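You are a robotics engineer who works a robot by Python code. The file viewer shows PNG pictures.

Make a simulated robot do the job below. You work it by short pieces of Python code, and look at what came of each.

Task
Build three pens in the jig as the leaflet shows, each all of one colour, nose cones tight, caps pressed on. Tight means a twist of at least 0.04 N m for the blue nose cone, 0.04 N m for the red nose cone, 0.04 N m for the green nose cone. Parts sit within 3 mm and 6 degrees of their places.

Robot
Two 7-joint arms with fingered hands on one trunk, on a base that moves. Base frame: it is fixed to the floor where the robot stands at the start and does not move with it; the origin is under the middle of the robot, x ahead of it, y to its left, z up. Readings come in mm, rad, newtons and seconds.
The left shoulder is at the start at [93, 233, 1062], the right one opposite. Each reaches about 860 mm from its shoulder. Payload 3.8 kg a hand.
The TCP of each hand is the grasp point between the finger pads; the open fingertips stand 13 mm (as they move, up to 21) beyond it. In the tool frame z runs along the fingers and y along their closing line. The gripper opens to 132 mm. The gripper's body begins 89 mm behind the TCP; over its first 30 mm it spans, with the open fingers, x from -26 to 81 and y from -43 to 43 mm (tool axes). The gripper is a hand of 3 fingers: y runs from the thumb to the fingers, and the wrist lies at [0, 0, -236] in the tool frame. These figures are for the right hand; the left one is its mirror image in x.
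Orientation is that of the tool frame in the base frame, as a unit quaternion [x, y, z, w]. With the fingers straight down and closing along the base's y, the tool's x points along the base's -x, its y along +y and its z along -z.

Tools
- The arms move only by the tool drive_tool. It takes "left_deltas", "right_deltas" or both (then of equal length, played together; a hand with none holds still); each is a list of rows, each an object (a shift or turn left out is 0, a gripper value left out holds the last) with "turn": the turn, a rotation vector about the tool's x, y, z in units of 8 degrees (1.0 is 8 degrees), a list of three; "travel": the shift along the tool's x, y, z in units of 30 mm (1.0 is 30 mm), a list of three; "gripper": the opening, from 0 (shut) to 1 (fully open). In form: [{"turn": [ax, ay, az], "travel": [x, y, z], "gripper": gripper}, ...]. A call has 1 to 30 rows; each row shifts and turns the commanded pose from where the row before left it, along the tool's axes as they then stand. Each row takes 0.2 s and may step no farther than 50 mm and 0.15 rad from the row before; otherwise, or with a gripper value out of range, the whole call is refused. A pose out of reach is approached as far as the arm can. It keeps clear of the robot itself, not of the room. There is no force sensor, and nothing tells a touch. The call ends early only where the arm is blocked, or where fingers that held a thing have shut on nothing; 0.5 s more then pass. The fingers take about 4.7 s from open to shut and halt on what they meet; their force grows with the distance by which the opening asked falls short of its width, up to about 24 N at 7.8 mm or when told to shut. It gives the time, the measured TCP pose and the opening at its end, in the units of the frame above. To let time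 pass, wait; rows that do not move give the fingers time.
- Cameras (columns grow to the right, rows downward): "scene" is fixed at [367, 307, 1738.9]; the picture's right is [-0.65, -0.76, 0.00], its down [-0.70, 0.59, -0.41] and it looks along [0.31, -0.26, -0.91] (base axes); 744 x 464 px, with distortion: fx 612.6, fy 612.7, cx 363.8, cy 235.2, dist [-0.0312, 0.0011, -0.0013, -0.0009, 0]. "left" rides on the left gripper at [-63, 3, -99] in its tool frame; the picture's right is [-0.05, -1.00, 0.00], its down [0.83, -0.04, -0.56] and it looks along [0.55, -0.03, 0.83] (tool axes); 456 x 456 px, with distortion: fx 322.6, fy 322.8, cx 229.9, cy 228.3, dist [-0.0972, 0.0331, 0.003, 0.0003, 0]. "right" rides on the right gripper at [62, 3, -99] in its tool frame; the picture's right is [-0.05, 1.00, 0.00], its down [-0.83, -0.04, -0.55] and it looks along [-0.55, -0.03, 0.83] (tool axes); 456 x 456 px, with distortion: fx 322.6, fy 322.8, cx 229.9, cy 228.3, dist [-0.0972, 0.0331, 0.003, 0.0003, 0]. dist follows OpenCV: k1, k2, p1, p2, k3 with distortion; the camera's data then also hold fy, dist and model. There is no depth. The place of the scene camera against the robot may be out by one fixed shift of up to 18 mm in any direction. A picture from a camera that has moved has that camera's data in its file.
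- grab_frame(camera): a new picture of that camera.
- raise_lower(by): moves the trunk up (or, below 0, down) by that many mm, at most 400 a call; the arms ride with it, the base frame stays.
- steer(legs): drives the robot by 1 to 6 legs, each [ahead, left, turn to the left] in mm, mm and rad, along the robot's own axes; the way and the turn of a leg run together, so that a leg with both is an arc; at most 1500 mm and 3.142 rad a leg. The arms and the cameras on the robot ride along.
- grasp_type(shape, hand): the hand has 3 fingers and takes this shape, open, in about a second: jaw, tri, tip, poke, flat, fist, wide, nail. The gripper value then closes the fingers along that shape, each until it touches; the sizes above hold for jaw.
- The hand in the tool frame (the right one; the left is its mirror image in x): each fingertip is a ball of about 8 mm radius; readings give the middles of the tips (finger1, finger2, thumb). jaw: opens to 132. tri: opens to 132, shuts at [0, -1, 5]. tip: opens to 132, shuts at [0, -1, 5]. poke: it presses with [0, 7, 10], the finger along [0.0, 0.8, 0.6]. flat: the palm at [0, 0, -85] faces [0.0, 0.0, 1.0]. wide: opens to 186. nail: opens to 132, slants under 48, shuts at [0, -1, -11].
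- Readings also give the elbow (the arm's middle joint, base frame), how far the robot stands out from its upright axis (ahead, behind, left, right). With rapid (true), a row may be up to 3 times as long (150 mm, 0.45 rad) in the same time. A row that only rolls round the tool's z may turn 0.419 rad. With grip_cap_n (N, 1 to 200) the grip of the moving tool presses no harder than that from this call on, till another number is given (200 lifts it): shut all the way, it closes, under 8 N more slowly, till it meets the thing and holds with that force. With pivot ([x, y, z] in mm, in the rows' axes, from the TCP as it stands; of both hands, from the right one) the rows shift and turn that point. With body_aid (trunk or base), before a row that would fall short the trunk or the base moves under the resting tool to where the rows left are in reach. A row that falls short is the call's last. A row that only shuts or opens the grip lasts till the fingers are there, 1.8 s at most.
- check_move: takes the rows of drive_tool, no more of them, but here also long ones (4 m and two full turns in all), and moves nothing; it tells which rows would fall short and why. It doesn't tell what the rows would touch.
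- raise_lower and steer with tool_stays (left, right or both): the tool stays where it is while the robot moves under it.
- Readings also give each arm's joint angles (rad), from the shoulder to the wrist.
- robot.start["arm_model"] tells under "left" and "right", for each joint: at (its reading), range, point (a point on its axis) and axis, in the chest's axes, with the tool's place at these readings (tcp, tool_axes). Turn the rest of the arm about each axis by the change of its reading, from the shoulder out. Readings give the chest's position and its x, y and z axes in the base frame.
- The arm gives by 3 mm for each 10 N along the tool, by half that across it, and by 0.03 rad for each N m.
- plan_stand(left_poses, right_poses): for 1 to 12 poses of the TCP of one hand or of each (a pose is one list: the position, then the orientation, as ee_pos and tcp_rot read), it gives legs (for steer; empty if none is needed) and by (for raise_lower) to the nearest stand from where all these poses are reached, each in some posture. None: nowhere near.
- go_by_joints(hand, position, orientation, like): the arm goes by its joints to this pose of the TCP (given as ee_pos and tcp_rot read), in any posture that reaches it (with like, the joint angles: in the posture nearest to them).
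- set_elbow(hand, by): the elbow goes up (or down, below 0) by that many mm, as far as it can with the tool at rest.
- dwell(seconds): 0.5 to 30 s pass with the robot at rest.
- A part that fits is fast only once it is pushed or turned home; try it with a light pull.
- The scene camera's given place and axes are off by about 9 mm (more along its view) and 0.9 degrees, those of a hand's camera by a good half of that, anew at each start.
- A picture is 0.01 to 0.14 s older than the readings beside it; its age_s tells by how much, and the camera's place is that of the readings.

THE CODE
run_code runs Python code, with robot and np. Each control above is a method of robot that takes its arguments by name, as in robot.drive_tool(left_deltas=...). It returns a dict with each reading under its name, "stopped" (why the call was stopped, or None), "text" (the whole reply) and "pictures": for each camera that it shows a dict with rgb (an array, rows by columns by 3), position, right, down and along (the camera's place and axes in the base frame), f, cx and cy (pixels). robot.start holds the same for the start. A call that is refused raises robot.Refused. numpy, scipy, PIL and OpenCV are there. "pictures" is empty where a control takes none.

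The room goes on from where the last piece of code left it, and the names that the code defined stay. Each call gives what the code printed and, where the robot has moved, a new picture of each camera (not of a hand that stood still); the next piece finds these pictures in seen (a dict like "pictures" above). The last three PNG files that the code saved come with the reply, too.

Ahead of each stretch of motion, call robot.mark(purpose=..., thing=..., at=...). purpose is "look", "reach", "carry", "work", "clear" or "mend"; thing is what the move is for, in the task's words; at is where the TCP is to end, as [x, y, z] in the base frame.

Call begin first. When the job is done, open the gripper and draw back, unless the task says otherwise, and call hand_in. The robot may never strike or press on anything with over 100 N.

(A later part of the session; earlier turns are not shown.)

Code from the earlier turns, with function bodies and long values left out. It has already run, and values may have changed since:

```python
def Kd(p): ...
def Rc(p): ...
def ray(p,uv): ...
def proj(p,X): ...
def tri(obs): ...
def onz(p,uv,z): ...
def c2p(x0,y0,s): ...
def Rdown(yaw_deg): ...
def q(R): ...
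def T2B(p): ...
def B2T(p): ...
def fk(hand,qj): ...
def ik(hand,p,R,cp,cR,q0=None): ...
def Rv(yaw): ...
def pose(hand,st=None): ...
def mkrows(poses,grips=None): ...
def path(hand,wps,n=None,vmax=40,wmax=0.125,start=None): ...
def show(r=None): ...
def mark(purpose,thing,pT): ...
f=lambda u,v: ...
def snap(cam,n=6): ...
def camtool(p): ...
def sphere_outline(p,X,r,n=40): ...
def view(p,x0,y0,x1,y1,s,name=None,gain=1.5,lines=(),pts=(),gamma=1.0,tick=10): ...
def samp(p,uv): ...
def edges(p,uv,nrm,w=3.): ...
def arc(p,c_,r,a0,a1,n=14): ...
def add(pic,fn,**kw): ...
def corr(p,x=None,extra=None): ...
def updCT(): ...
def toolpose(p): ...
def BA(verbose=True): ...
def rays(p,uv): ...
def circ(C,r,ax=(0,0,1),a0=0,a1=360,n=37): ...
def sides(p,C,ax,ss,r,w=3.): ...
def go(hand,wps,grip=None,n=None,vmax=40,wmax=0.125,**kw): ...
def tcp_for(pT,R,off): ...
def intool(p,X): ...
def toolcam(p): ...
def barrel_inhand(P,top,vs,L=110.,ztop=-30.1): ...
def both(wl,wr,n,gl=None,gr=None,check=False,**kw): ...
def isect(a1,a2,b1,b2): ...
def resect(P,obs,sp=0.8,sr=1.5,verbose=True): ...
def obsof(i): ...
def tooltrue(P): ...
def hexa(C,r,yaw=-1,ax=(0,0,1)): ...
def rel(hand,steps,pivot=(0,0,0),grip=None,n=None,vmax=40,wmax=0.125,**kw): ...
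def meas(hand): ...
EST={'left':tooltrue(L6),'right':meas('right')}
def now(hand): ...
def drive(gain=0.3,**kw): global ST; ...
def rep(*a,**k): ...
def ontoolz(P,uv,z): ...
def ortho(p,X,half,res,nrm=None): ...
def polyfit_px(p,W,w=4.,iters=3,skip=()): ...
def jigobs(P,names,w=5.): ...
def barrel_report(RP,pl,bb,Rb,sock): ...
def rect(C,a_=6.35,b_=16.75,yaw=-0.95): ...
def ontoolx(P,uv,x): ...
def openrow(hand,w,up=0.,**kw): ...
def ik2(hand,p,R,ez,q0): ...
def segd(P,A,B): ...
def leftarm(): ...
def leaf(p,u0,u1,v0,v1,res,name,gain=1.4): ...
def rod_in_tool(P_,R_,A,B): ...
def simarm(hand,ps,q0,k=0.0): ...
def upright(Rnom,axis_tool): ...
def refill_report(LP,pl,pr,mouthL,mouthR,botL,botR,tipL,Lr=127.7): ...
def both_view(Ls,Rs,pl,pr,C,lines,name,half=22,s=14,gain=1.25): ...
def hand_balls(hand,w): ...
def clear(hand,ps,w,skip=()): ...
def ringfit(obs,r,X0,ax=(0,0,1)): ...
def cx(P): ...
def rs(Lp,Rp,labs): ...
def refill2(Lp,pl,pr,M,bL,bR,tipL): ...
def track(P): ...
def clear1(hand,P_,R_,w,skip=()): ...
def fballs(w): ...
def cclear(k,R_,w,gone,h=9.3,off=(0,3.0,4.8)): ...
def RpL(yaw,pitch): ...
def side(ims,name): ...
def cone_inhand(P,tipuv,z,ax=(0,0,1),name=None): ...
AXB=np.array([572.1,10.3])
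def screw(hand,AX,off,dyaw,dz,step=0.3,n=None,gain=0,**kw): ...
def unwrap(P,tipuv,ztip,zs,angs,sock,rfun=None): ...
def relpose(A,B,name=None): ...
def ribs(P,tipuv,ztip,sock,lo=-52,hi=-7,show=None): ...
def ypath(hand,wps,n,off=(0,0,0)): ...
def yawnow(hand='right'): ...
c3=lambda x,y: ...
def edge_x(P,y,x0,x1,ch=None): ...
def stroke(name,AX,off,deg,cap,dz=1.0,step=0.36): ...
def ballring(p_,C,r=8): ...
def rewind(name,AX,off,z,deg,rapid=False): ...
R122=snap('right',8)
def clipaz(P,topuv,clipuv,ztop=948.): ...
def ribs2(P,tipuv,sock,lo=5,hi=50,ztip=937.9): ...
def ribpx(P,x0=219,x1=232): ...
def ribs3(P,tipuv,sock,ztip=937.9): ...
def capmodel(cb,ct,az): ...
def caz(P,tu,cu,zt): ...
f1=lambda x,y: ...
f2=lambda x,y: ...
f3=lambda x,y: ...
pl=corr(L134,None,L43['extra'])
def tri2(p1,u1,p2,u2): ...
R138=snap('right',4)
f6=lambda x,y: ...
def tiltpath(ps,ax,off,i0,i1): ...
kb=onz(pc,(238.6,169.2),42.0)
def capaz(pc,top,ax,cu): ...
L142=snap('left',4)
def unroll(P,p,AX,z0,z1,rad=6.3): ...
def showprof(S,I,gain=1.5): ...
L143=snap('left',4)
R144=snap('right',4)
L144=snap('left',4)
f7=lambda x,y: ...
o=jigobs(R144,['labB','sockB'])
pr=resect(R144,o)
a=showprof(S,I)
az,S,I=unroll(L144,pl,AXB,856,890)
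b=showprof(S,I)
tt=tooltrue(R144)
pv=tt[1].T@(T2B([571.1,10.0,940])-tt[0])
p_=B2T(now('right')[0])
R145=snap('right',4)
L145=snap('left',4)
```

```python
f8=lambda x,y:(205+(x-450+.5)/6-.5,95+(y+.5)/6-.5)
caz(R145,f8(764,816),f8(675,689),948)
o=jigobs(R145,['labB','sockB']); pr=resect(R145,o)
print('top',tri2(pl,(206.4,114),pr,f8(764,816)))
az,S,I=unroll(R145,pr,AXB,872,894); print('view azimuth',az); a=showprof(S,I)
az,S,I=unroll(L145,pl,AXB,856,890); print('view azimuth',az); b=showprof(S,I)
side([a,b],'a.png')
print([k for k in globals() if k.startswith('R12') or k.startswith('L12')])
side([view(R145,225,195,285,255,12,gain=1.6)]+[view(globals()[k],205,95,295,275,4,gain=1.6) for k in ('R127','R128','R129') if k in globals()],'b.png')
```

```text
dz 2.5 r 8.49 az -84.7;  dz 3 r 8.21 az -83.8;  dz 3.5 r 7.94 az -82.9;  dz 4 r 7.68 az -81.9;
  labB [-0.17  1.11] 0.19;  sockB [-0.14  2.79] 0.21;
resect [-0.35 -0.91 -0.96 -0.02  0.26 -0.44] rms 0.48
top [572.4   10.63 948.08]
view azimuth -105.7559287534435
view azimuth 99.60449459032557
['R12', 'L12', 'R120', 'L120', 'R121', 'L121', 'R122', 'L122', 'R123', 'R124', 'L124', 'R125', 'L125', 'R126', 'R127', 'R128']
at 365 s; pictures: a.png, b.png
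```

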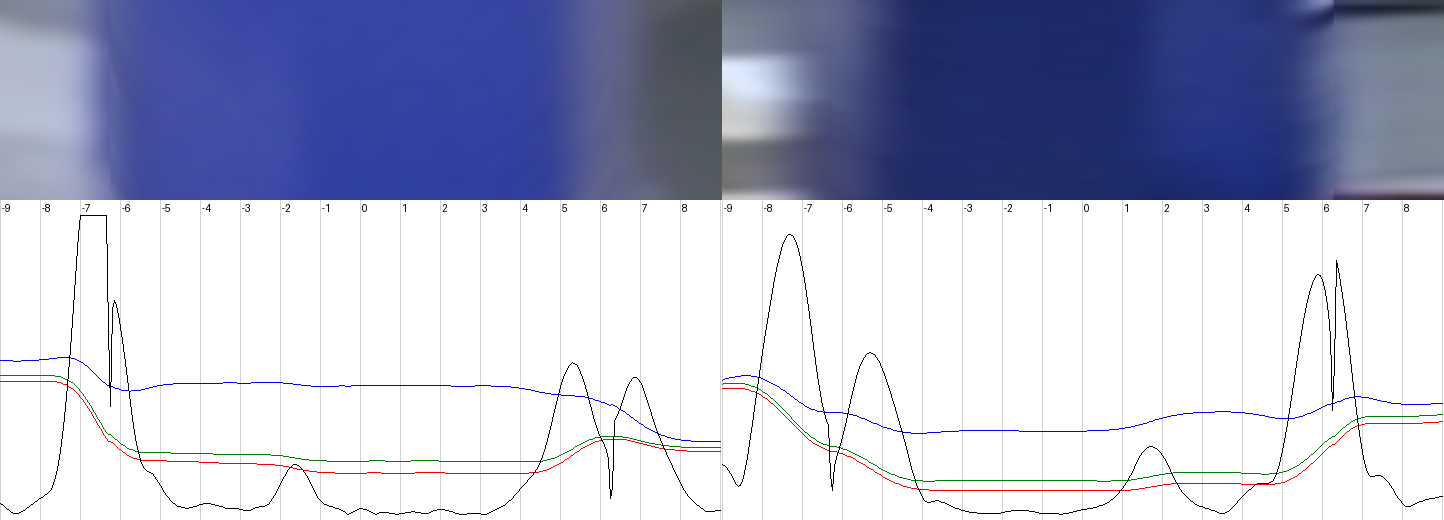

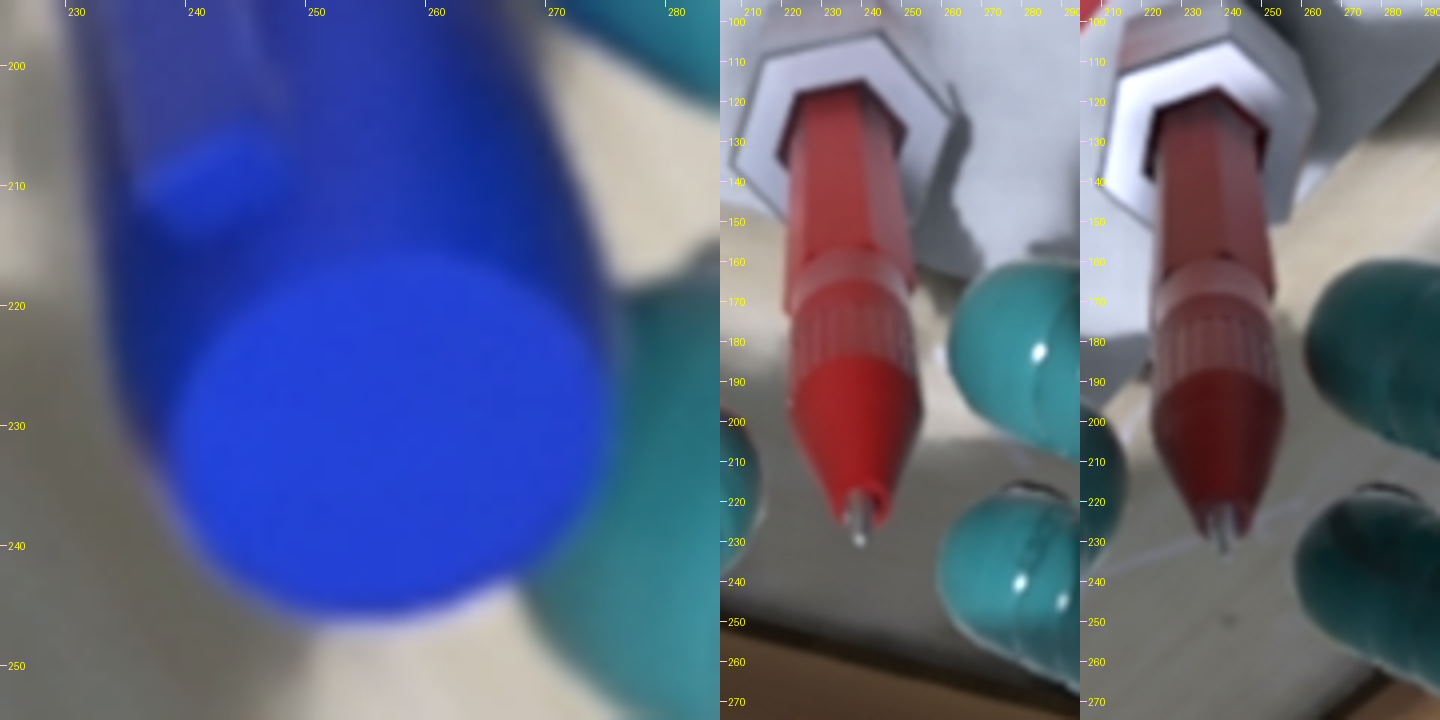

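```python
tt=tooltrue(R145); EST['right']=tt
pv=tt[1].T@(T2B([572.4,10.6,936])-tt[0]); print(pv)
d=np.array([pv[0]+0.4,pv[1]-2.6,0]); print(d)
mark('mend','blue cap',B2T(tt[0]+tt[1]@d))
drive(right_deltas=[{'travel':[float(x) for x in d/30],'gripper':0.0},{'gripper':0.0}],grip_cap_n=6,gain=0)
R146=snap('right',4); L146=snap('left',4)
pv=pv-d
rel('right',[([0,0,0],[0,0,-np.radians(8)])],pivot=pv,n=3,gain=0)
R147=snap('right',4); L147=snap('left',4)
side([view(R146,220,195,280,255,12,gain=1.6),view(R147,220,195,280,255,12,gain=1.6)],'b.png')
ims=[]
for R_,L_ in ((R146,L146),(R147,L147)):
    pr=resect(R_,jigobs(R_,['labB','sockB']))
    az,S,I=unroll(R_,pr,AXB,872,894,0); print('view azimuth',az); a=showprof(S,I)
    az,S,I=unroll(L_,pl,AXB,856,890,0); print('view azimuth',az); b=showprof(S,I); ims.append((a,b))
side(list(ims[0]),'a.png'); side(list(ims[1]),'c.png')
```

```text
[-0.69  4.67  5.44]
[-0.29  2.07  0.  ]
NOTE ["right joints allow a turn about the tool's z of: [4.363, -1.92]"]
t=366.2 right cmd [574.86   8.93 941.26] meas-cmd [ 1.8   0.35 -0.77] rot(mrad) [-0.96 -1.66 -0.34] w=2.9 tips [[12.4, 9.3, 6.2], [-12.2, 10.1, 6.2], [-0.9, -11.7, 3.9]] stopped=None
NOTE ["right joints allow a turn about the tool's z of: [4.189, -2.094]"]
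t=367.1 right cmd [574.61   8.6  941.26] meas-cmd [ 0.35  0.52 -1.29] rot(mrad) [-2.29 -0.87 -0.29] w=4.7 tips [[12.0, 10.8, 4.8], [-11.4, 9.5, 4.8], [0.3, -11.3, 4.8]] stopped=None
  labB [-3.02 -0.06] 0.17;  sockB [-3.34  1.08] 0.21;
resect [-1.87  0.1  -0.47  0.62  0.94 -0.23] rms 0.34
view azimuth -107.15040227694749
view azimuth 99.60449459032557
  labB [0.11 0.47] 0.19;  sockB [0.8  1.39] 0.2;
resect [ 0.11 -0.6  -0.4   0.2   0.33 -0.61] rms 0.35
view azimuth -115.57350572443761
view azimuth 99.60449459032557
at 367 s; pictures: scene, right, b.png, a.png, c.png
```

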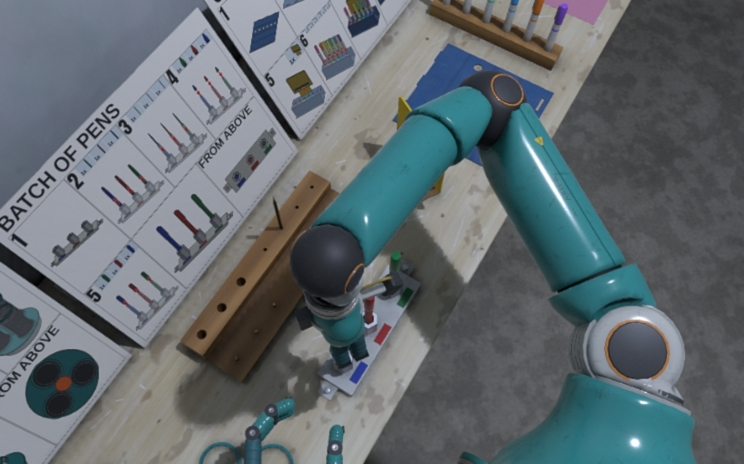

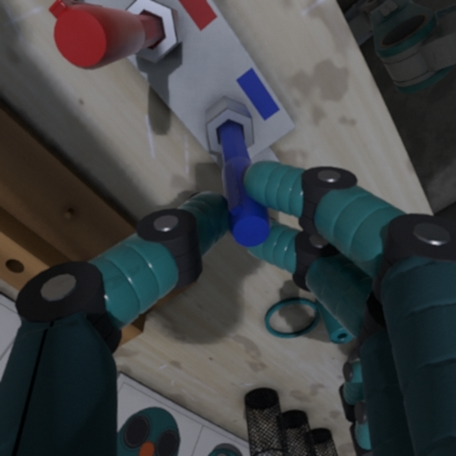

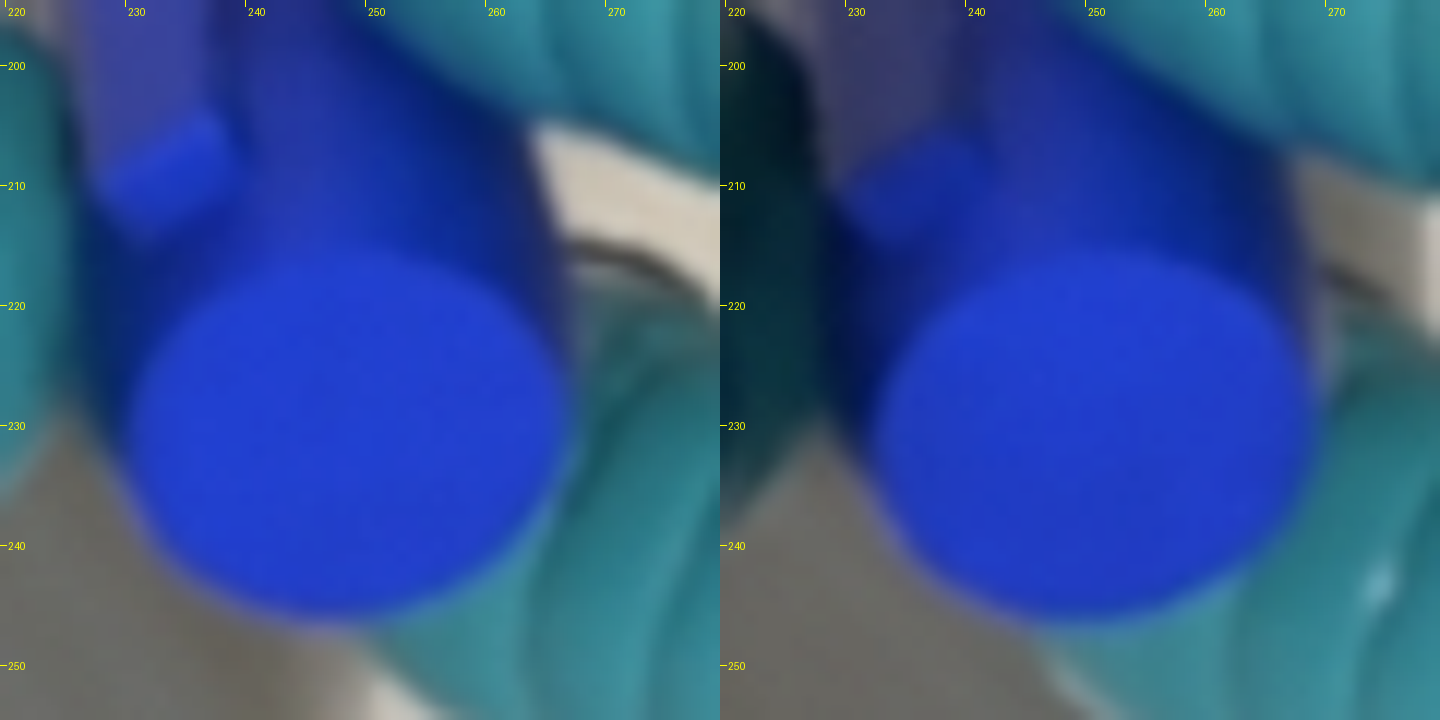

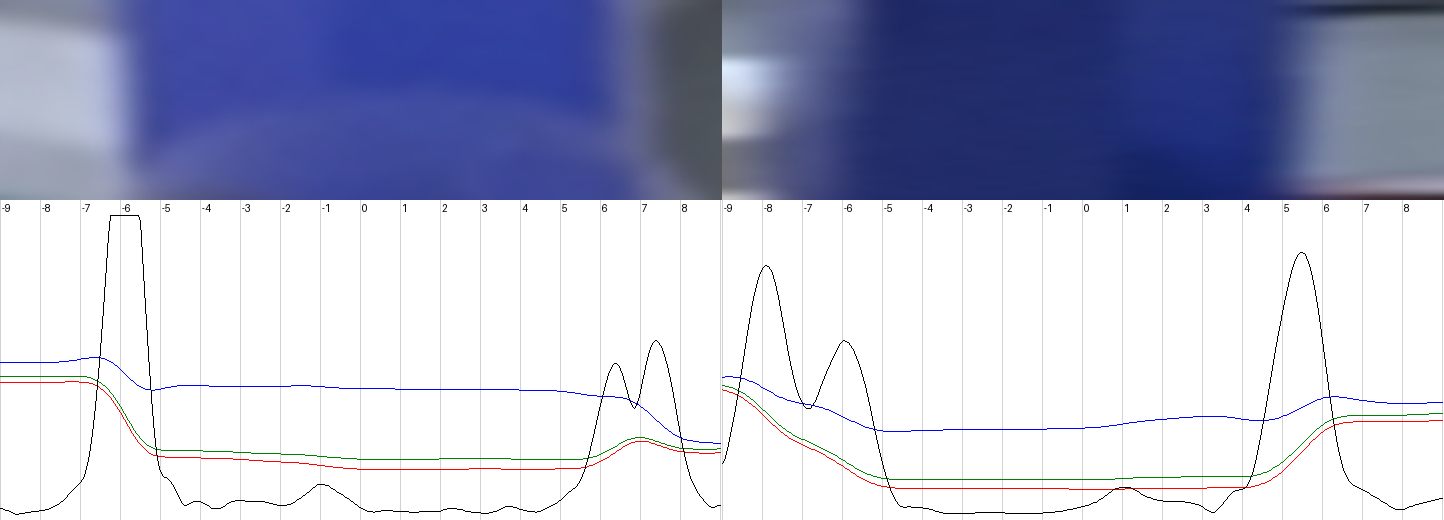

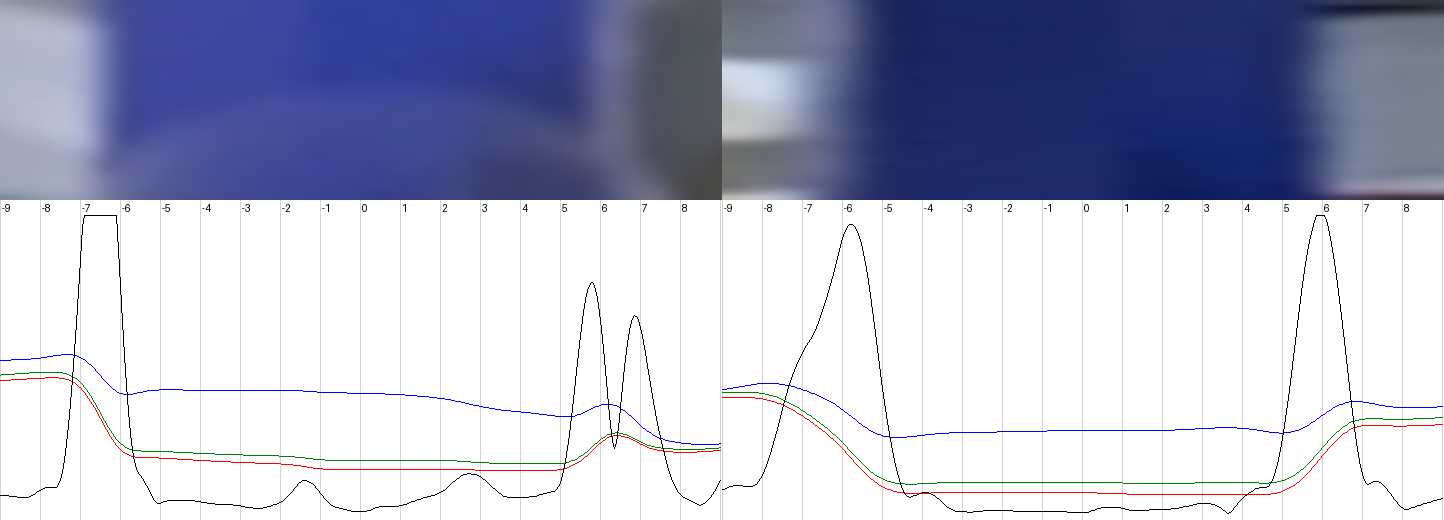

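```python
mark('mend','blue cap',B2T(now('right')[0]))
rel('right',[([0,0,0],[0,0,-np.radians(7.5)])],pivot=pv,n=3,gain=0)
R148=snap('right',4); L148=snap('left',4)
side([view(R147,220,195,280,255,12,gain=2),view(R148,220,195,280,255,12,gain=2)],'b.png')
pr=resect(R148,jigobs(R148,['labB','sockB']))
az,S,I=unroll(R148,pr,AXB,856,878,0); print('view azimuth',az); a=showprof(S,I)
az,S,I=unroll(L148,pl,AXB,856,890,0); print('view azimuth',az); b=showprof(S,I)
side([a,b],'a.png')
```

```text
NOTE ["right joints allow a turn about the tool's z of: [4.014, -2.094]"]
t=368.0 right cmd [574.33   8.33 941.26] meas-cmd [ 1.09  0.76 -1.73] rot(mrad) [-3.14  0.36  2.38] w=4.5 tips [[12.0, 10.8, 4.8], [-11.4, 9.5, 4.8], [0.3, -11.3, 4.8]] stopped=None
  labB [-1.3  1.4] 0.05;  sockB [-1.23  2.73] 0.71;
resect [-1.11 -0.55 -0.91  0.14  0.67 -0.32] rms 0.37
view azimuth -123.2838884005434
view azimuth 99.60449459032557
at 368 s; pictures: scene, right, b.png, a.png
```

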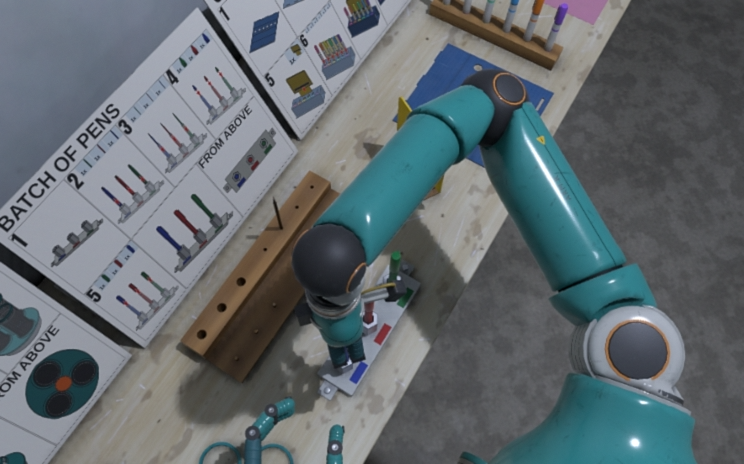

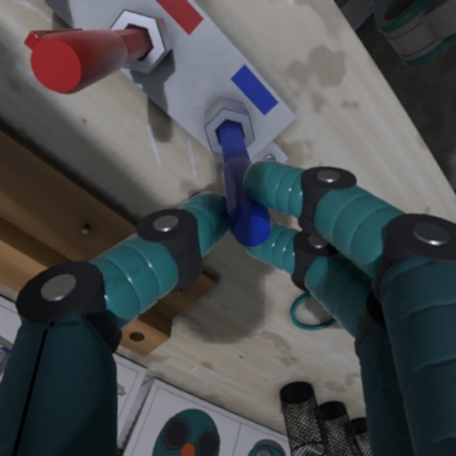

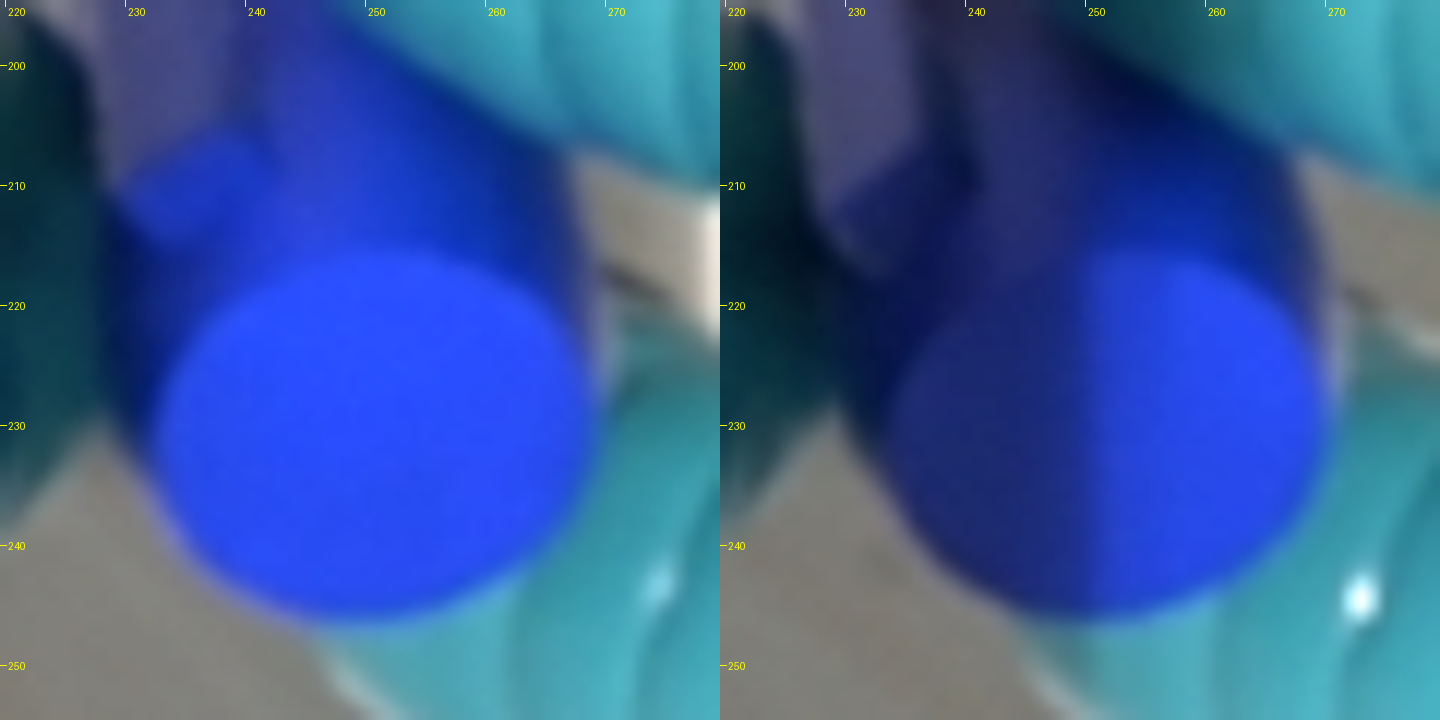

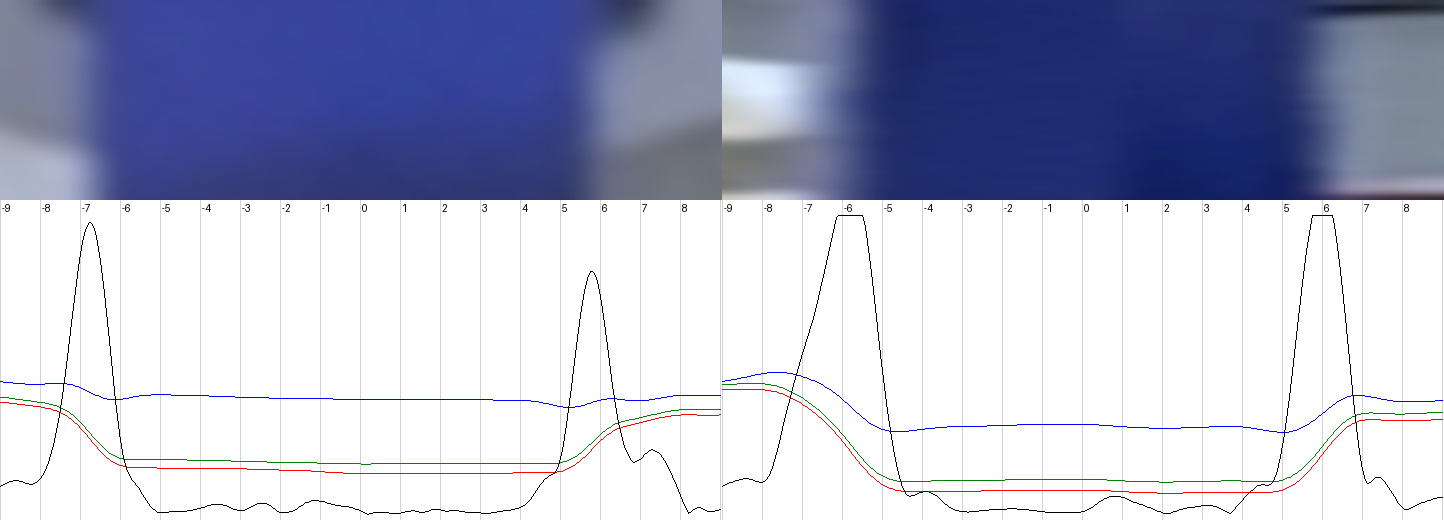

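```python
mark('mend','blue cap',B2T(now('right')[0]))
rel('right',[([0,0,0],[0,0,np.radians(6)])],pivot=pv,n=2,gain=0)
R149=snap('right',4); L149=snap('left',4)
side([view(R147,220,195,280,255,12,gain=2),view(R149,220,195,280,255,12,gain=2)],'b.png')
pr=resect(R149,jigobs(R149,['labB','sockB']))
az,S,I=unroll(R149,pr,AXB,856,882,0); print('view azimuth',az); a=showprof(S,I)
az,S,I=unroll(L149,pl,AXB,856,890,0); print('view azimuth',az); b=showprof(S,I)
side([a,b],'a.png')
f9=lambda x,y:(220+(x%720+.5)/12-.5,195+(y+.5)/12-.5)
caz(R146,f9(348,437),f9(170,178),948);caz(R147,f9(378,437),f9(192,185),948);caz(R148,f9(1108,437),f9(903,205),948)
```

```text
NOTE ["right joints allow a turn about the tool's z of: [4.189, -2.094]"]
t=368.6 right cmd [574.55   8.54 941.26] meas-cmd [ 0.85  0.47 -1.41] rot(mrad) [-2.25  0.75 -3.71] w=3.2 tips [[12.0, 10.8, 4.8], [-11.2, 7.9, 5.3], [0.3, -11.3, 4.8]] stopped=None
  labB [-1.09  1.45] 0.1;  sockB [-0.9   2.86] 0.48;
resect [-0.92 -0.79 -0.84  0.06  0.71 -0.39] rms 0.4
view azimuth -117.43020504252803
view azimuth 99.60449459032557
  dz 2.5 r 8.36 az -85.5;  dz 3 r 8.1 az -84.6;  dz 3.5 r 7.83 az -83.6;  dz 4 r 7.57 az -82.5;
  dz 2.5 r 8.37 az -91.3;  dz 3 r 8.1 az -90.4;  dz 3.5 r 7.85 az -89.3;  dz 4 r 7.59 az -88.2;
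  dz 2.5 r 8.13 az -93.3;  dz 3 r 7.88 az -92.1;  dz 3.5 r 7.64 az -90.8;  dz 4 r 7.4 az -89.4;
at 369 s; pictures: scene, right, b.png, a.png
```

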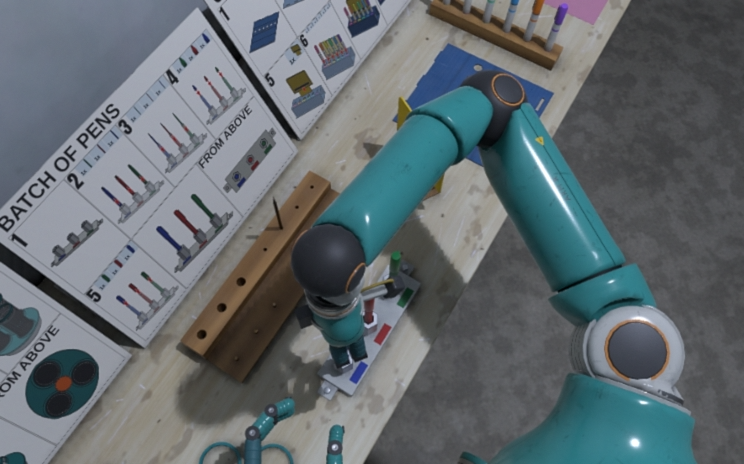

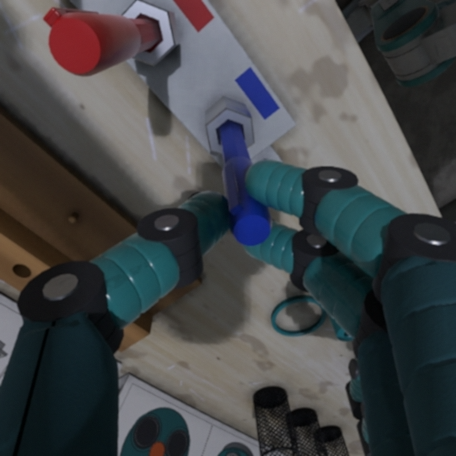

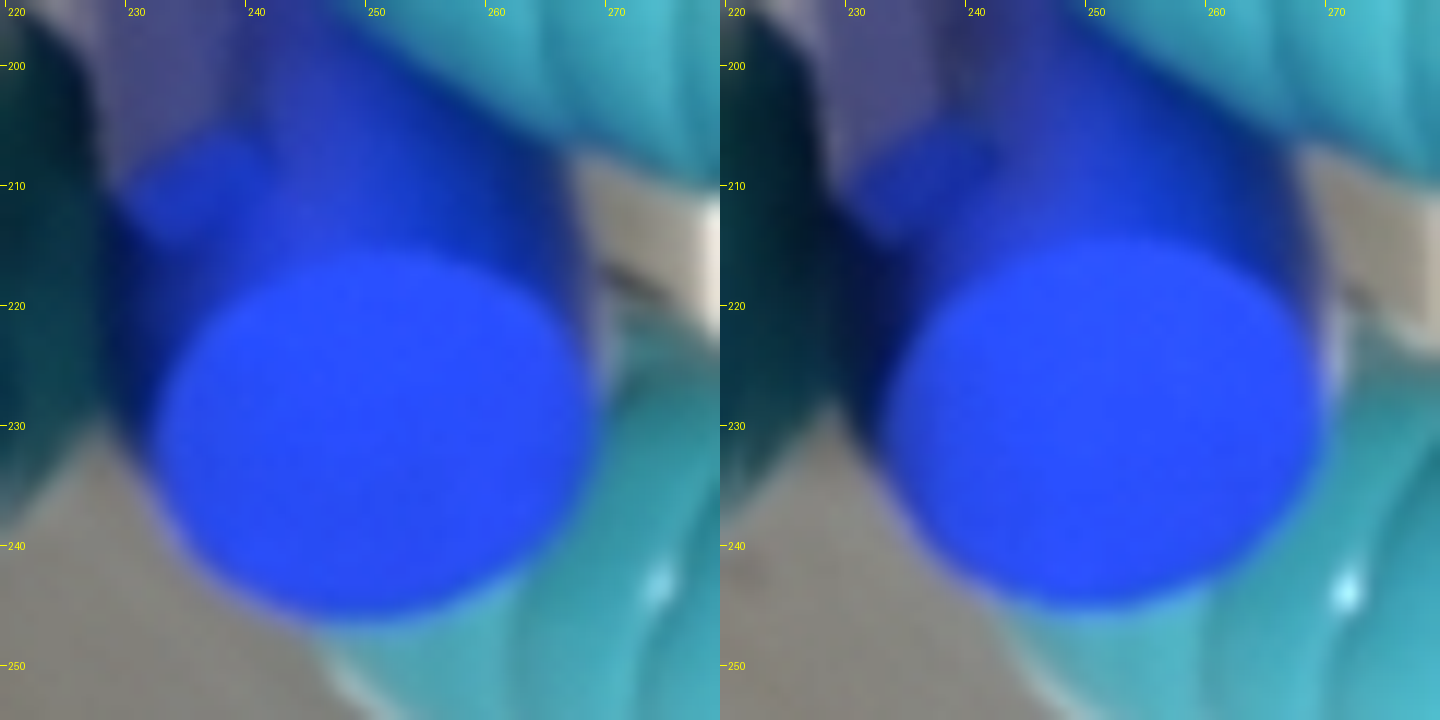

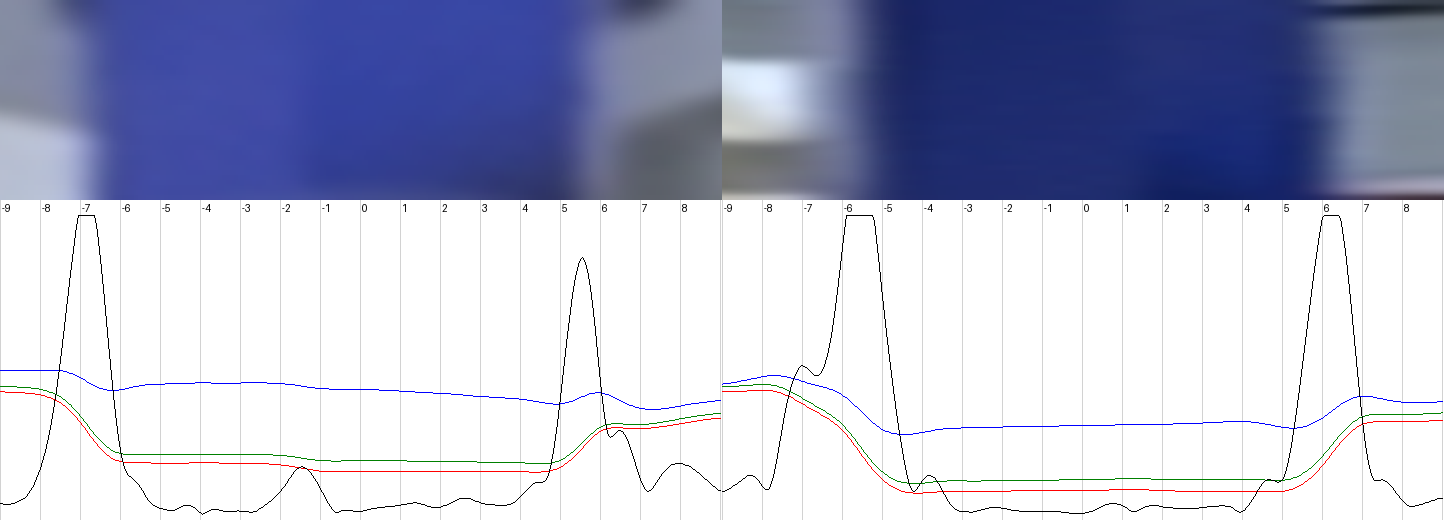

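```python
mark('clear','blue cap',B2T(now('right')[0]))
rel('right',[([0,0,0],[0,0,np.radians(2)])],pivot=pv,n=1,gain=0)
drive(right_deltas=[{'gripper':18/132}],gain=0)
R150=snap('right',6); L150=snap('left',6)
side([view(R145,220,195,280,255,12,gain=2),view(R150,220,195,280,255,12,gain=2)],'b.png')
pr=resect(R150,jigobs(R150,['labB','sockB']))
az,S,I=unroll(R150,pr,AXB,856,882,0); print('view azimuth',az); a=showprof(S,I)
az,S,I=unroll(L150,pl,AXB,856,890,0); print('view azimuth',az); b=showprof(S,I)
side([a,b],'a.png')
```

```text
NOTE ["right joints allow a turn about the tool's z of: [4.189, -1.92]"]
t=369.1 right cmd [574.62   8.62 941.26] meas-cmd [-0.62  1.31 -1.4 ] rot(mrad) [-2.47 -1.15 -1.74] w=3.9 tips [[12.0, 10.8, 4.8], [-11.2, 7.9, 5.3], [0.3, -11.3, 4.8]] stopped=None
NOTE ["right joints allow a turn about the tool's z of: [4.189, -1.92]"]
t=370.4 right cmd [574.62   8.62 941.26] meas-cmd [-0.63  1.24 -1.71] rot(mrad) [-2.52 -0.97 -3.6 ] w=18.8 tips [[11.9, 18.4, 4.5], [-12.8, 16.8, 4.7], [-0.3, -18.3, 3.8]] stopped=None
  labB [0.78 0.37] 0.15;  sockB [1.62 1.2 ] 0.2;
resect [ 0.52 -0.68 -0.34  0.15  0.11 -0.7 ] rms 0.35
view azimuth -116.0961692369326
view azimuth 99.60449459032557
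at 370 s; pictures: scene, right, b.png, a.png
```

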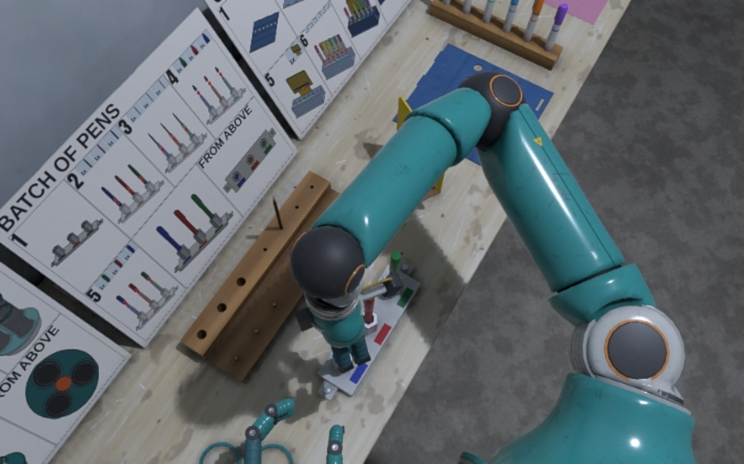

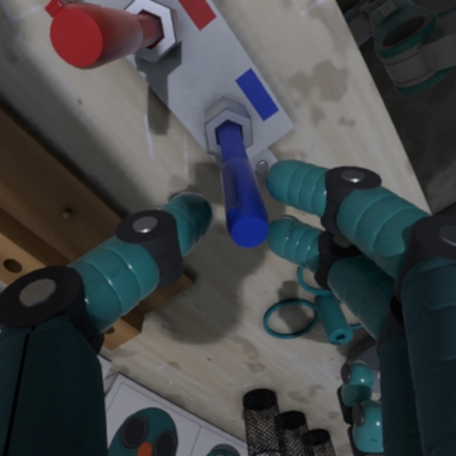

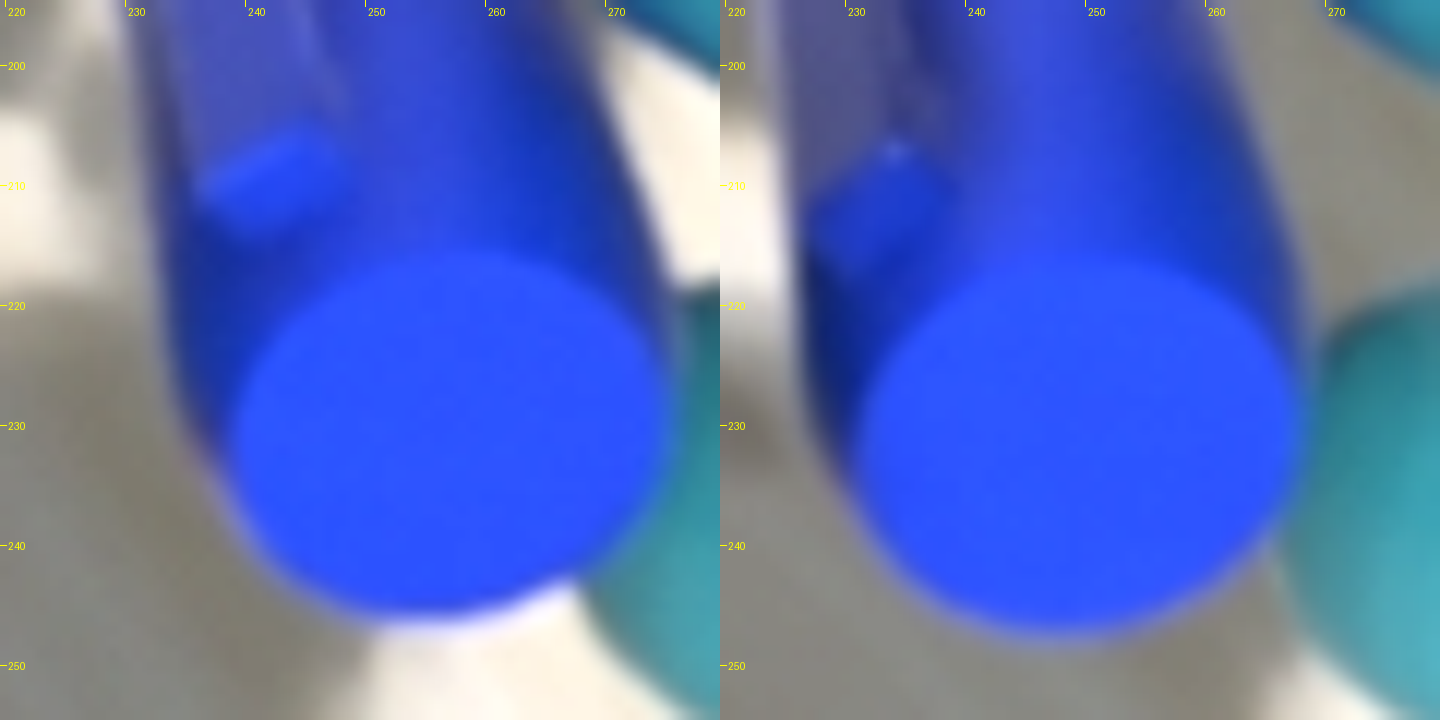

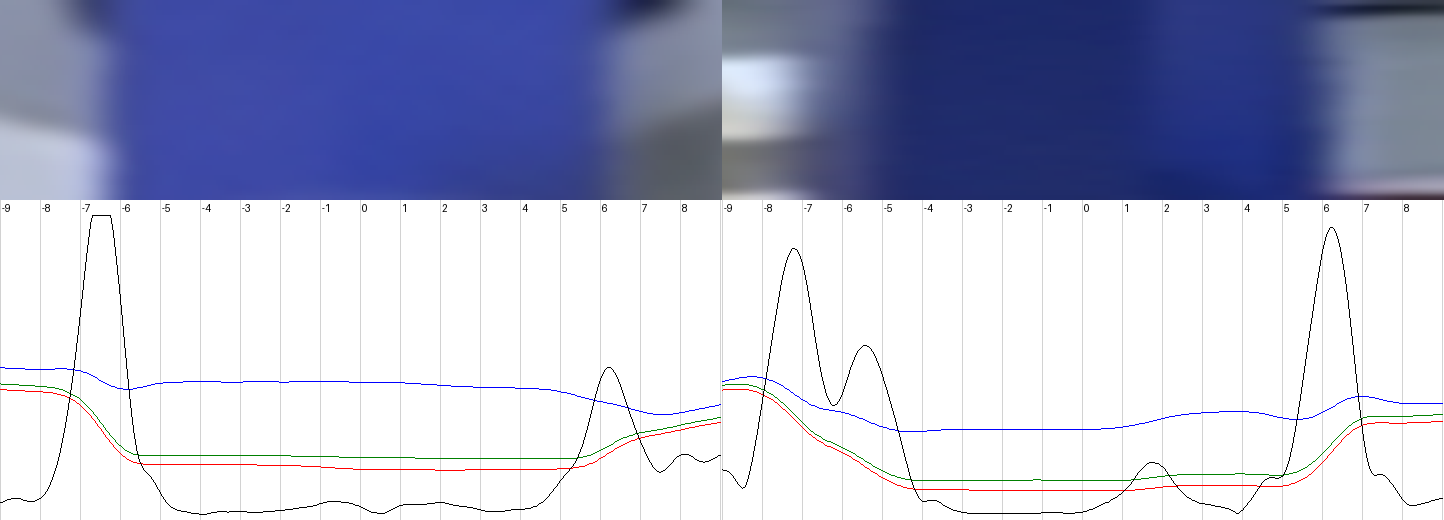

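```python
caz(R150,f9(1078,445),f9(877,212),948); caz(R145,f9(452,436),f9(273,182),948)
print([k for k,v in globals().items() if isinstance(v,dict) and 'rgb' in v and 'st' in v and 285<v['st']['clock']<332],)
for k,v in list(globals().items()):
    if isinstance(v,dict) and 'rgb' in v and 'st' in v and 270<v['st']['clock']<332: print(k,v['st']['clock'],v['cam'],B2T(np.array(v['st']['right_ee_pos'])) if 'right_ee_pos' in v['st'] else '')
S_=snap('scene',8)
view(S_,0,10,310,350,4,'a.png',gain=1.5,tick=50)
view(R150,30,0,190,90,8,'b.png',gain=1.4,tick=20)
```

```text
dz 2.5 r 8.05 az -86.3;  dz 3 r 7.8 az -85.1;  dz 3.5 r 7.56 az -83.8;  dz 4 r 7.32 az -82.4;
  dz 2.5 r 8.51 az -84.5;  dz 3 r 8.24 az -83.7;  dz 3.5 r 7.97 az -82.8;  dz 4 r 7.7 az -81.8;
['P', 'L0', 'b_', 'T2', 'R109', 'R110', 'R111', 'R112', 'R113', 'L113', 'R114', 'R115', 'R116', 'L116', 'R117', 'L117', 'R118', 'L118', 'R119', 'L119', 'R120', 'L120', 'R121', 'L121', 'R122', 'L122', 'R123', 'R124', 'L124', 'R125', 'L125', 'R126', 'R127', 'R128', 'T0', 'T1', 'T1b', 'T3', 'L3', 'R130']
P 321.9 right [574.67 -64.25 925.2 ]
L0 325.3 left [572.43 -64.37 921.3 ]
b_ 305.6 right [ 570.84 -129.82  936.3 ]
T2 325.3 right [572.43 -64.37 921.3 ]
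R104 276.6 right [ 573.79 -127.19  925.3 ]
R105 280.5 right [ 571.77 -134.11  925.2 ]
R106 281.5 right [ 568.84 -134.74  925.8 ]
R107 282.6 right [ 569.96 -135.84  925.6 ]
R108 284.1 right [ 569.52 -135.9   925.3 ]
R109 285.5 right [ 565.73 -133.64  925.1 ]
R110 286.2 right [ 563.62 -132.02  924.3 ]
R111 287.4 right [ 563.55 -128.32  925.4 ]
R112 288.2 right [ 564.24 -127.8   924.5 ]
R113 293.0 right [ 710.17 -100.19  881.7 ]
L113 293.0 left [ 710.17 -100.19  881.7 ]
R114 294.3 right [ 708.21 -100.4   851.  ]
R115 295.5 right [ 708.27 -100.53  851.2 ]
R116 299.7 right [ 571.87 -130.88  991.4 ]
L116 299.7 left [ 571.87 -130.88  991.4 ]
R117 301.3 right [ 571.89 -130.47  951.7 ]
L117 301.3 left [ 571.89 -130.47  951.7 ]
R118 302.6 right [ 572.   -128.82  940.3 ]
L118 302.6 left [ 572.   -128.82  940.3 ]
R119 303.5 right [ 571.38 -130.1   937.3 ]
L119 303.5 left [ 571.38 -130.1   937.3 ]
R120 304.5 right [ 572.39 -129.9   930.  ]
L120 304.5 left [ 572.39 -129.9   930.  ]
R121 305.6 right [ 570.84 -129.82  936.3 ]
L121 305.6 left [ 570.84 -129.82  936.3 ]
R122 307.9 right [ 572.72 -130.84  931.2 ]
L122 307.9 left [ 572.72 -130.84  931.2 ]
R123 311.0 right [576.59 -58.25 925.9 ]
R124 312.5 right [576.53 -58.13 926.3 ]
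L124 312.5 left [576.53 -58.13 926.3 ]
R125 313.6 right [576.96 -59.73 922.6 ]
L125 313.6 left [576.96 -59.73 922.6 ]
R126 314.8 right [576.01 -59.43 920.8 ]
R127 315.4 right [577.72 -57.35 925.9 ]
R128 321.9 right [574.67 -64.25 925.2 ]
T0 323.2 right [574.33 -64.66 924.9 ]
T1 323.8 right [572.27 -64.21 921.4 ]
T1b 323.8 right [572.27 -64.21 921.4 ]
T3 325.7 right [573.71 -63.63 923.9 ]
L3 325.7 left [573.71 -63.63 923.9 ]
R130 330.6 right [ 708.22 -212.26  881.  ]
at 370 s; pictures: a.png, b.png
```

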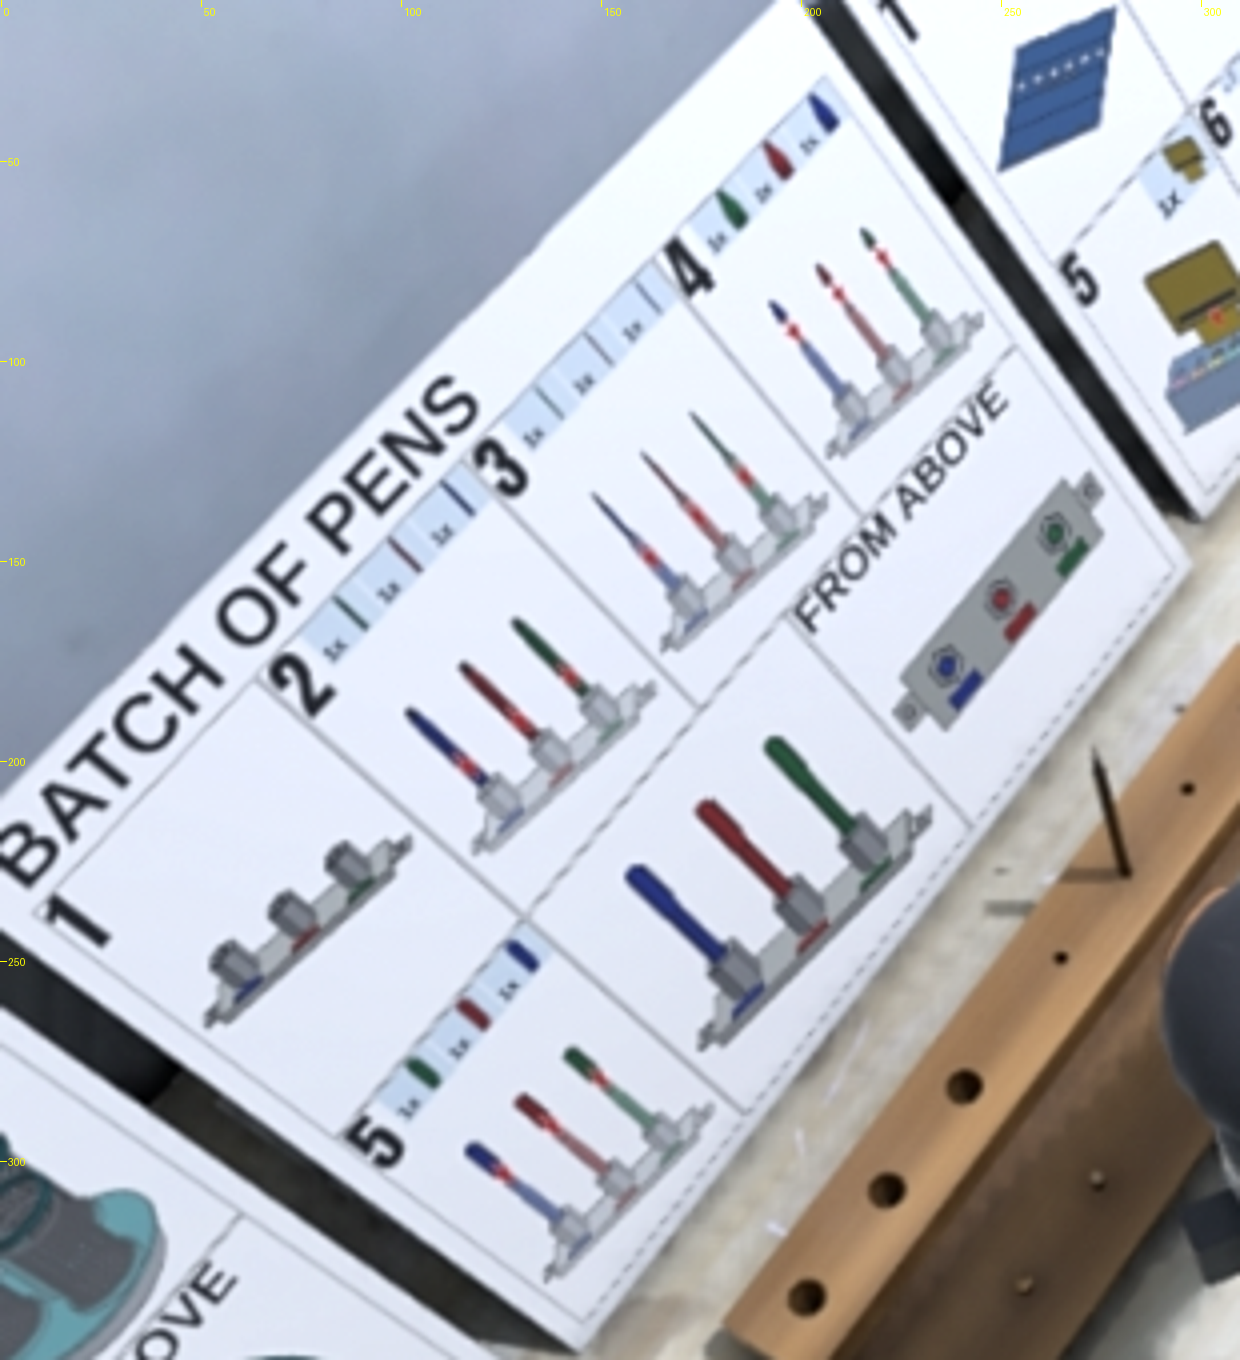

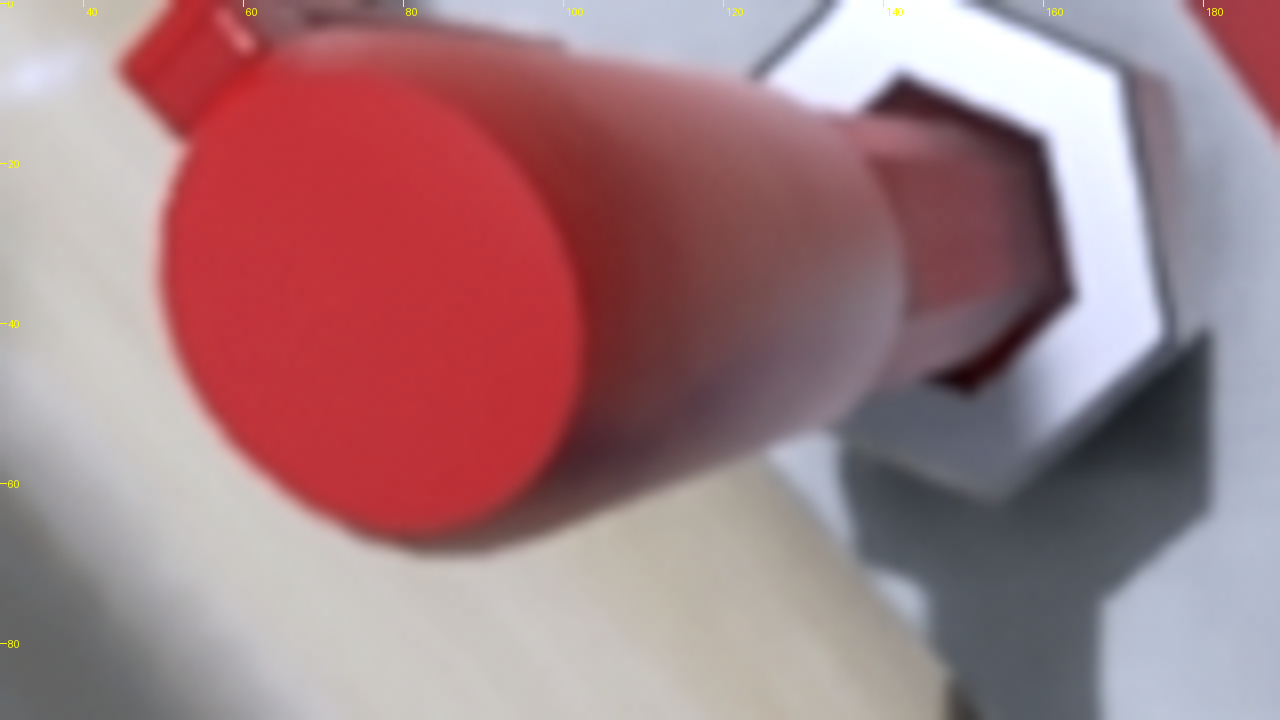

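```python
side([view(R138,218,205,273,265,12,gain=2),view(R122,218,210,273,270,12,gain=2),view(R150,218,195,273,255,12,gain=2)],'a.png')
side([view(R149,35,0,115,80,9,gain=1.4),view(R148,15,20,95,100,9,gain=1.4)],'b.png')
side([view(globals()[k],0,0,456,456,1,tick=100) for k in ('R123','R127','R128','T3')],'c.png')
```

```text
at 370 s; pictures: a.png, b.png, c.png
```

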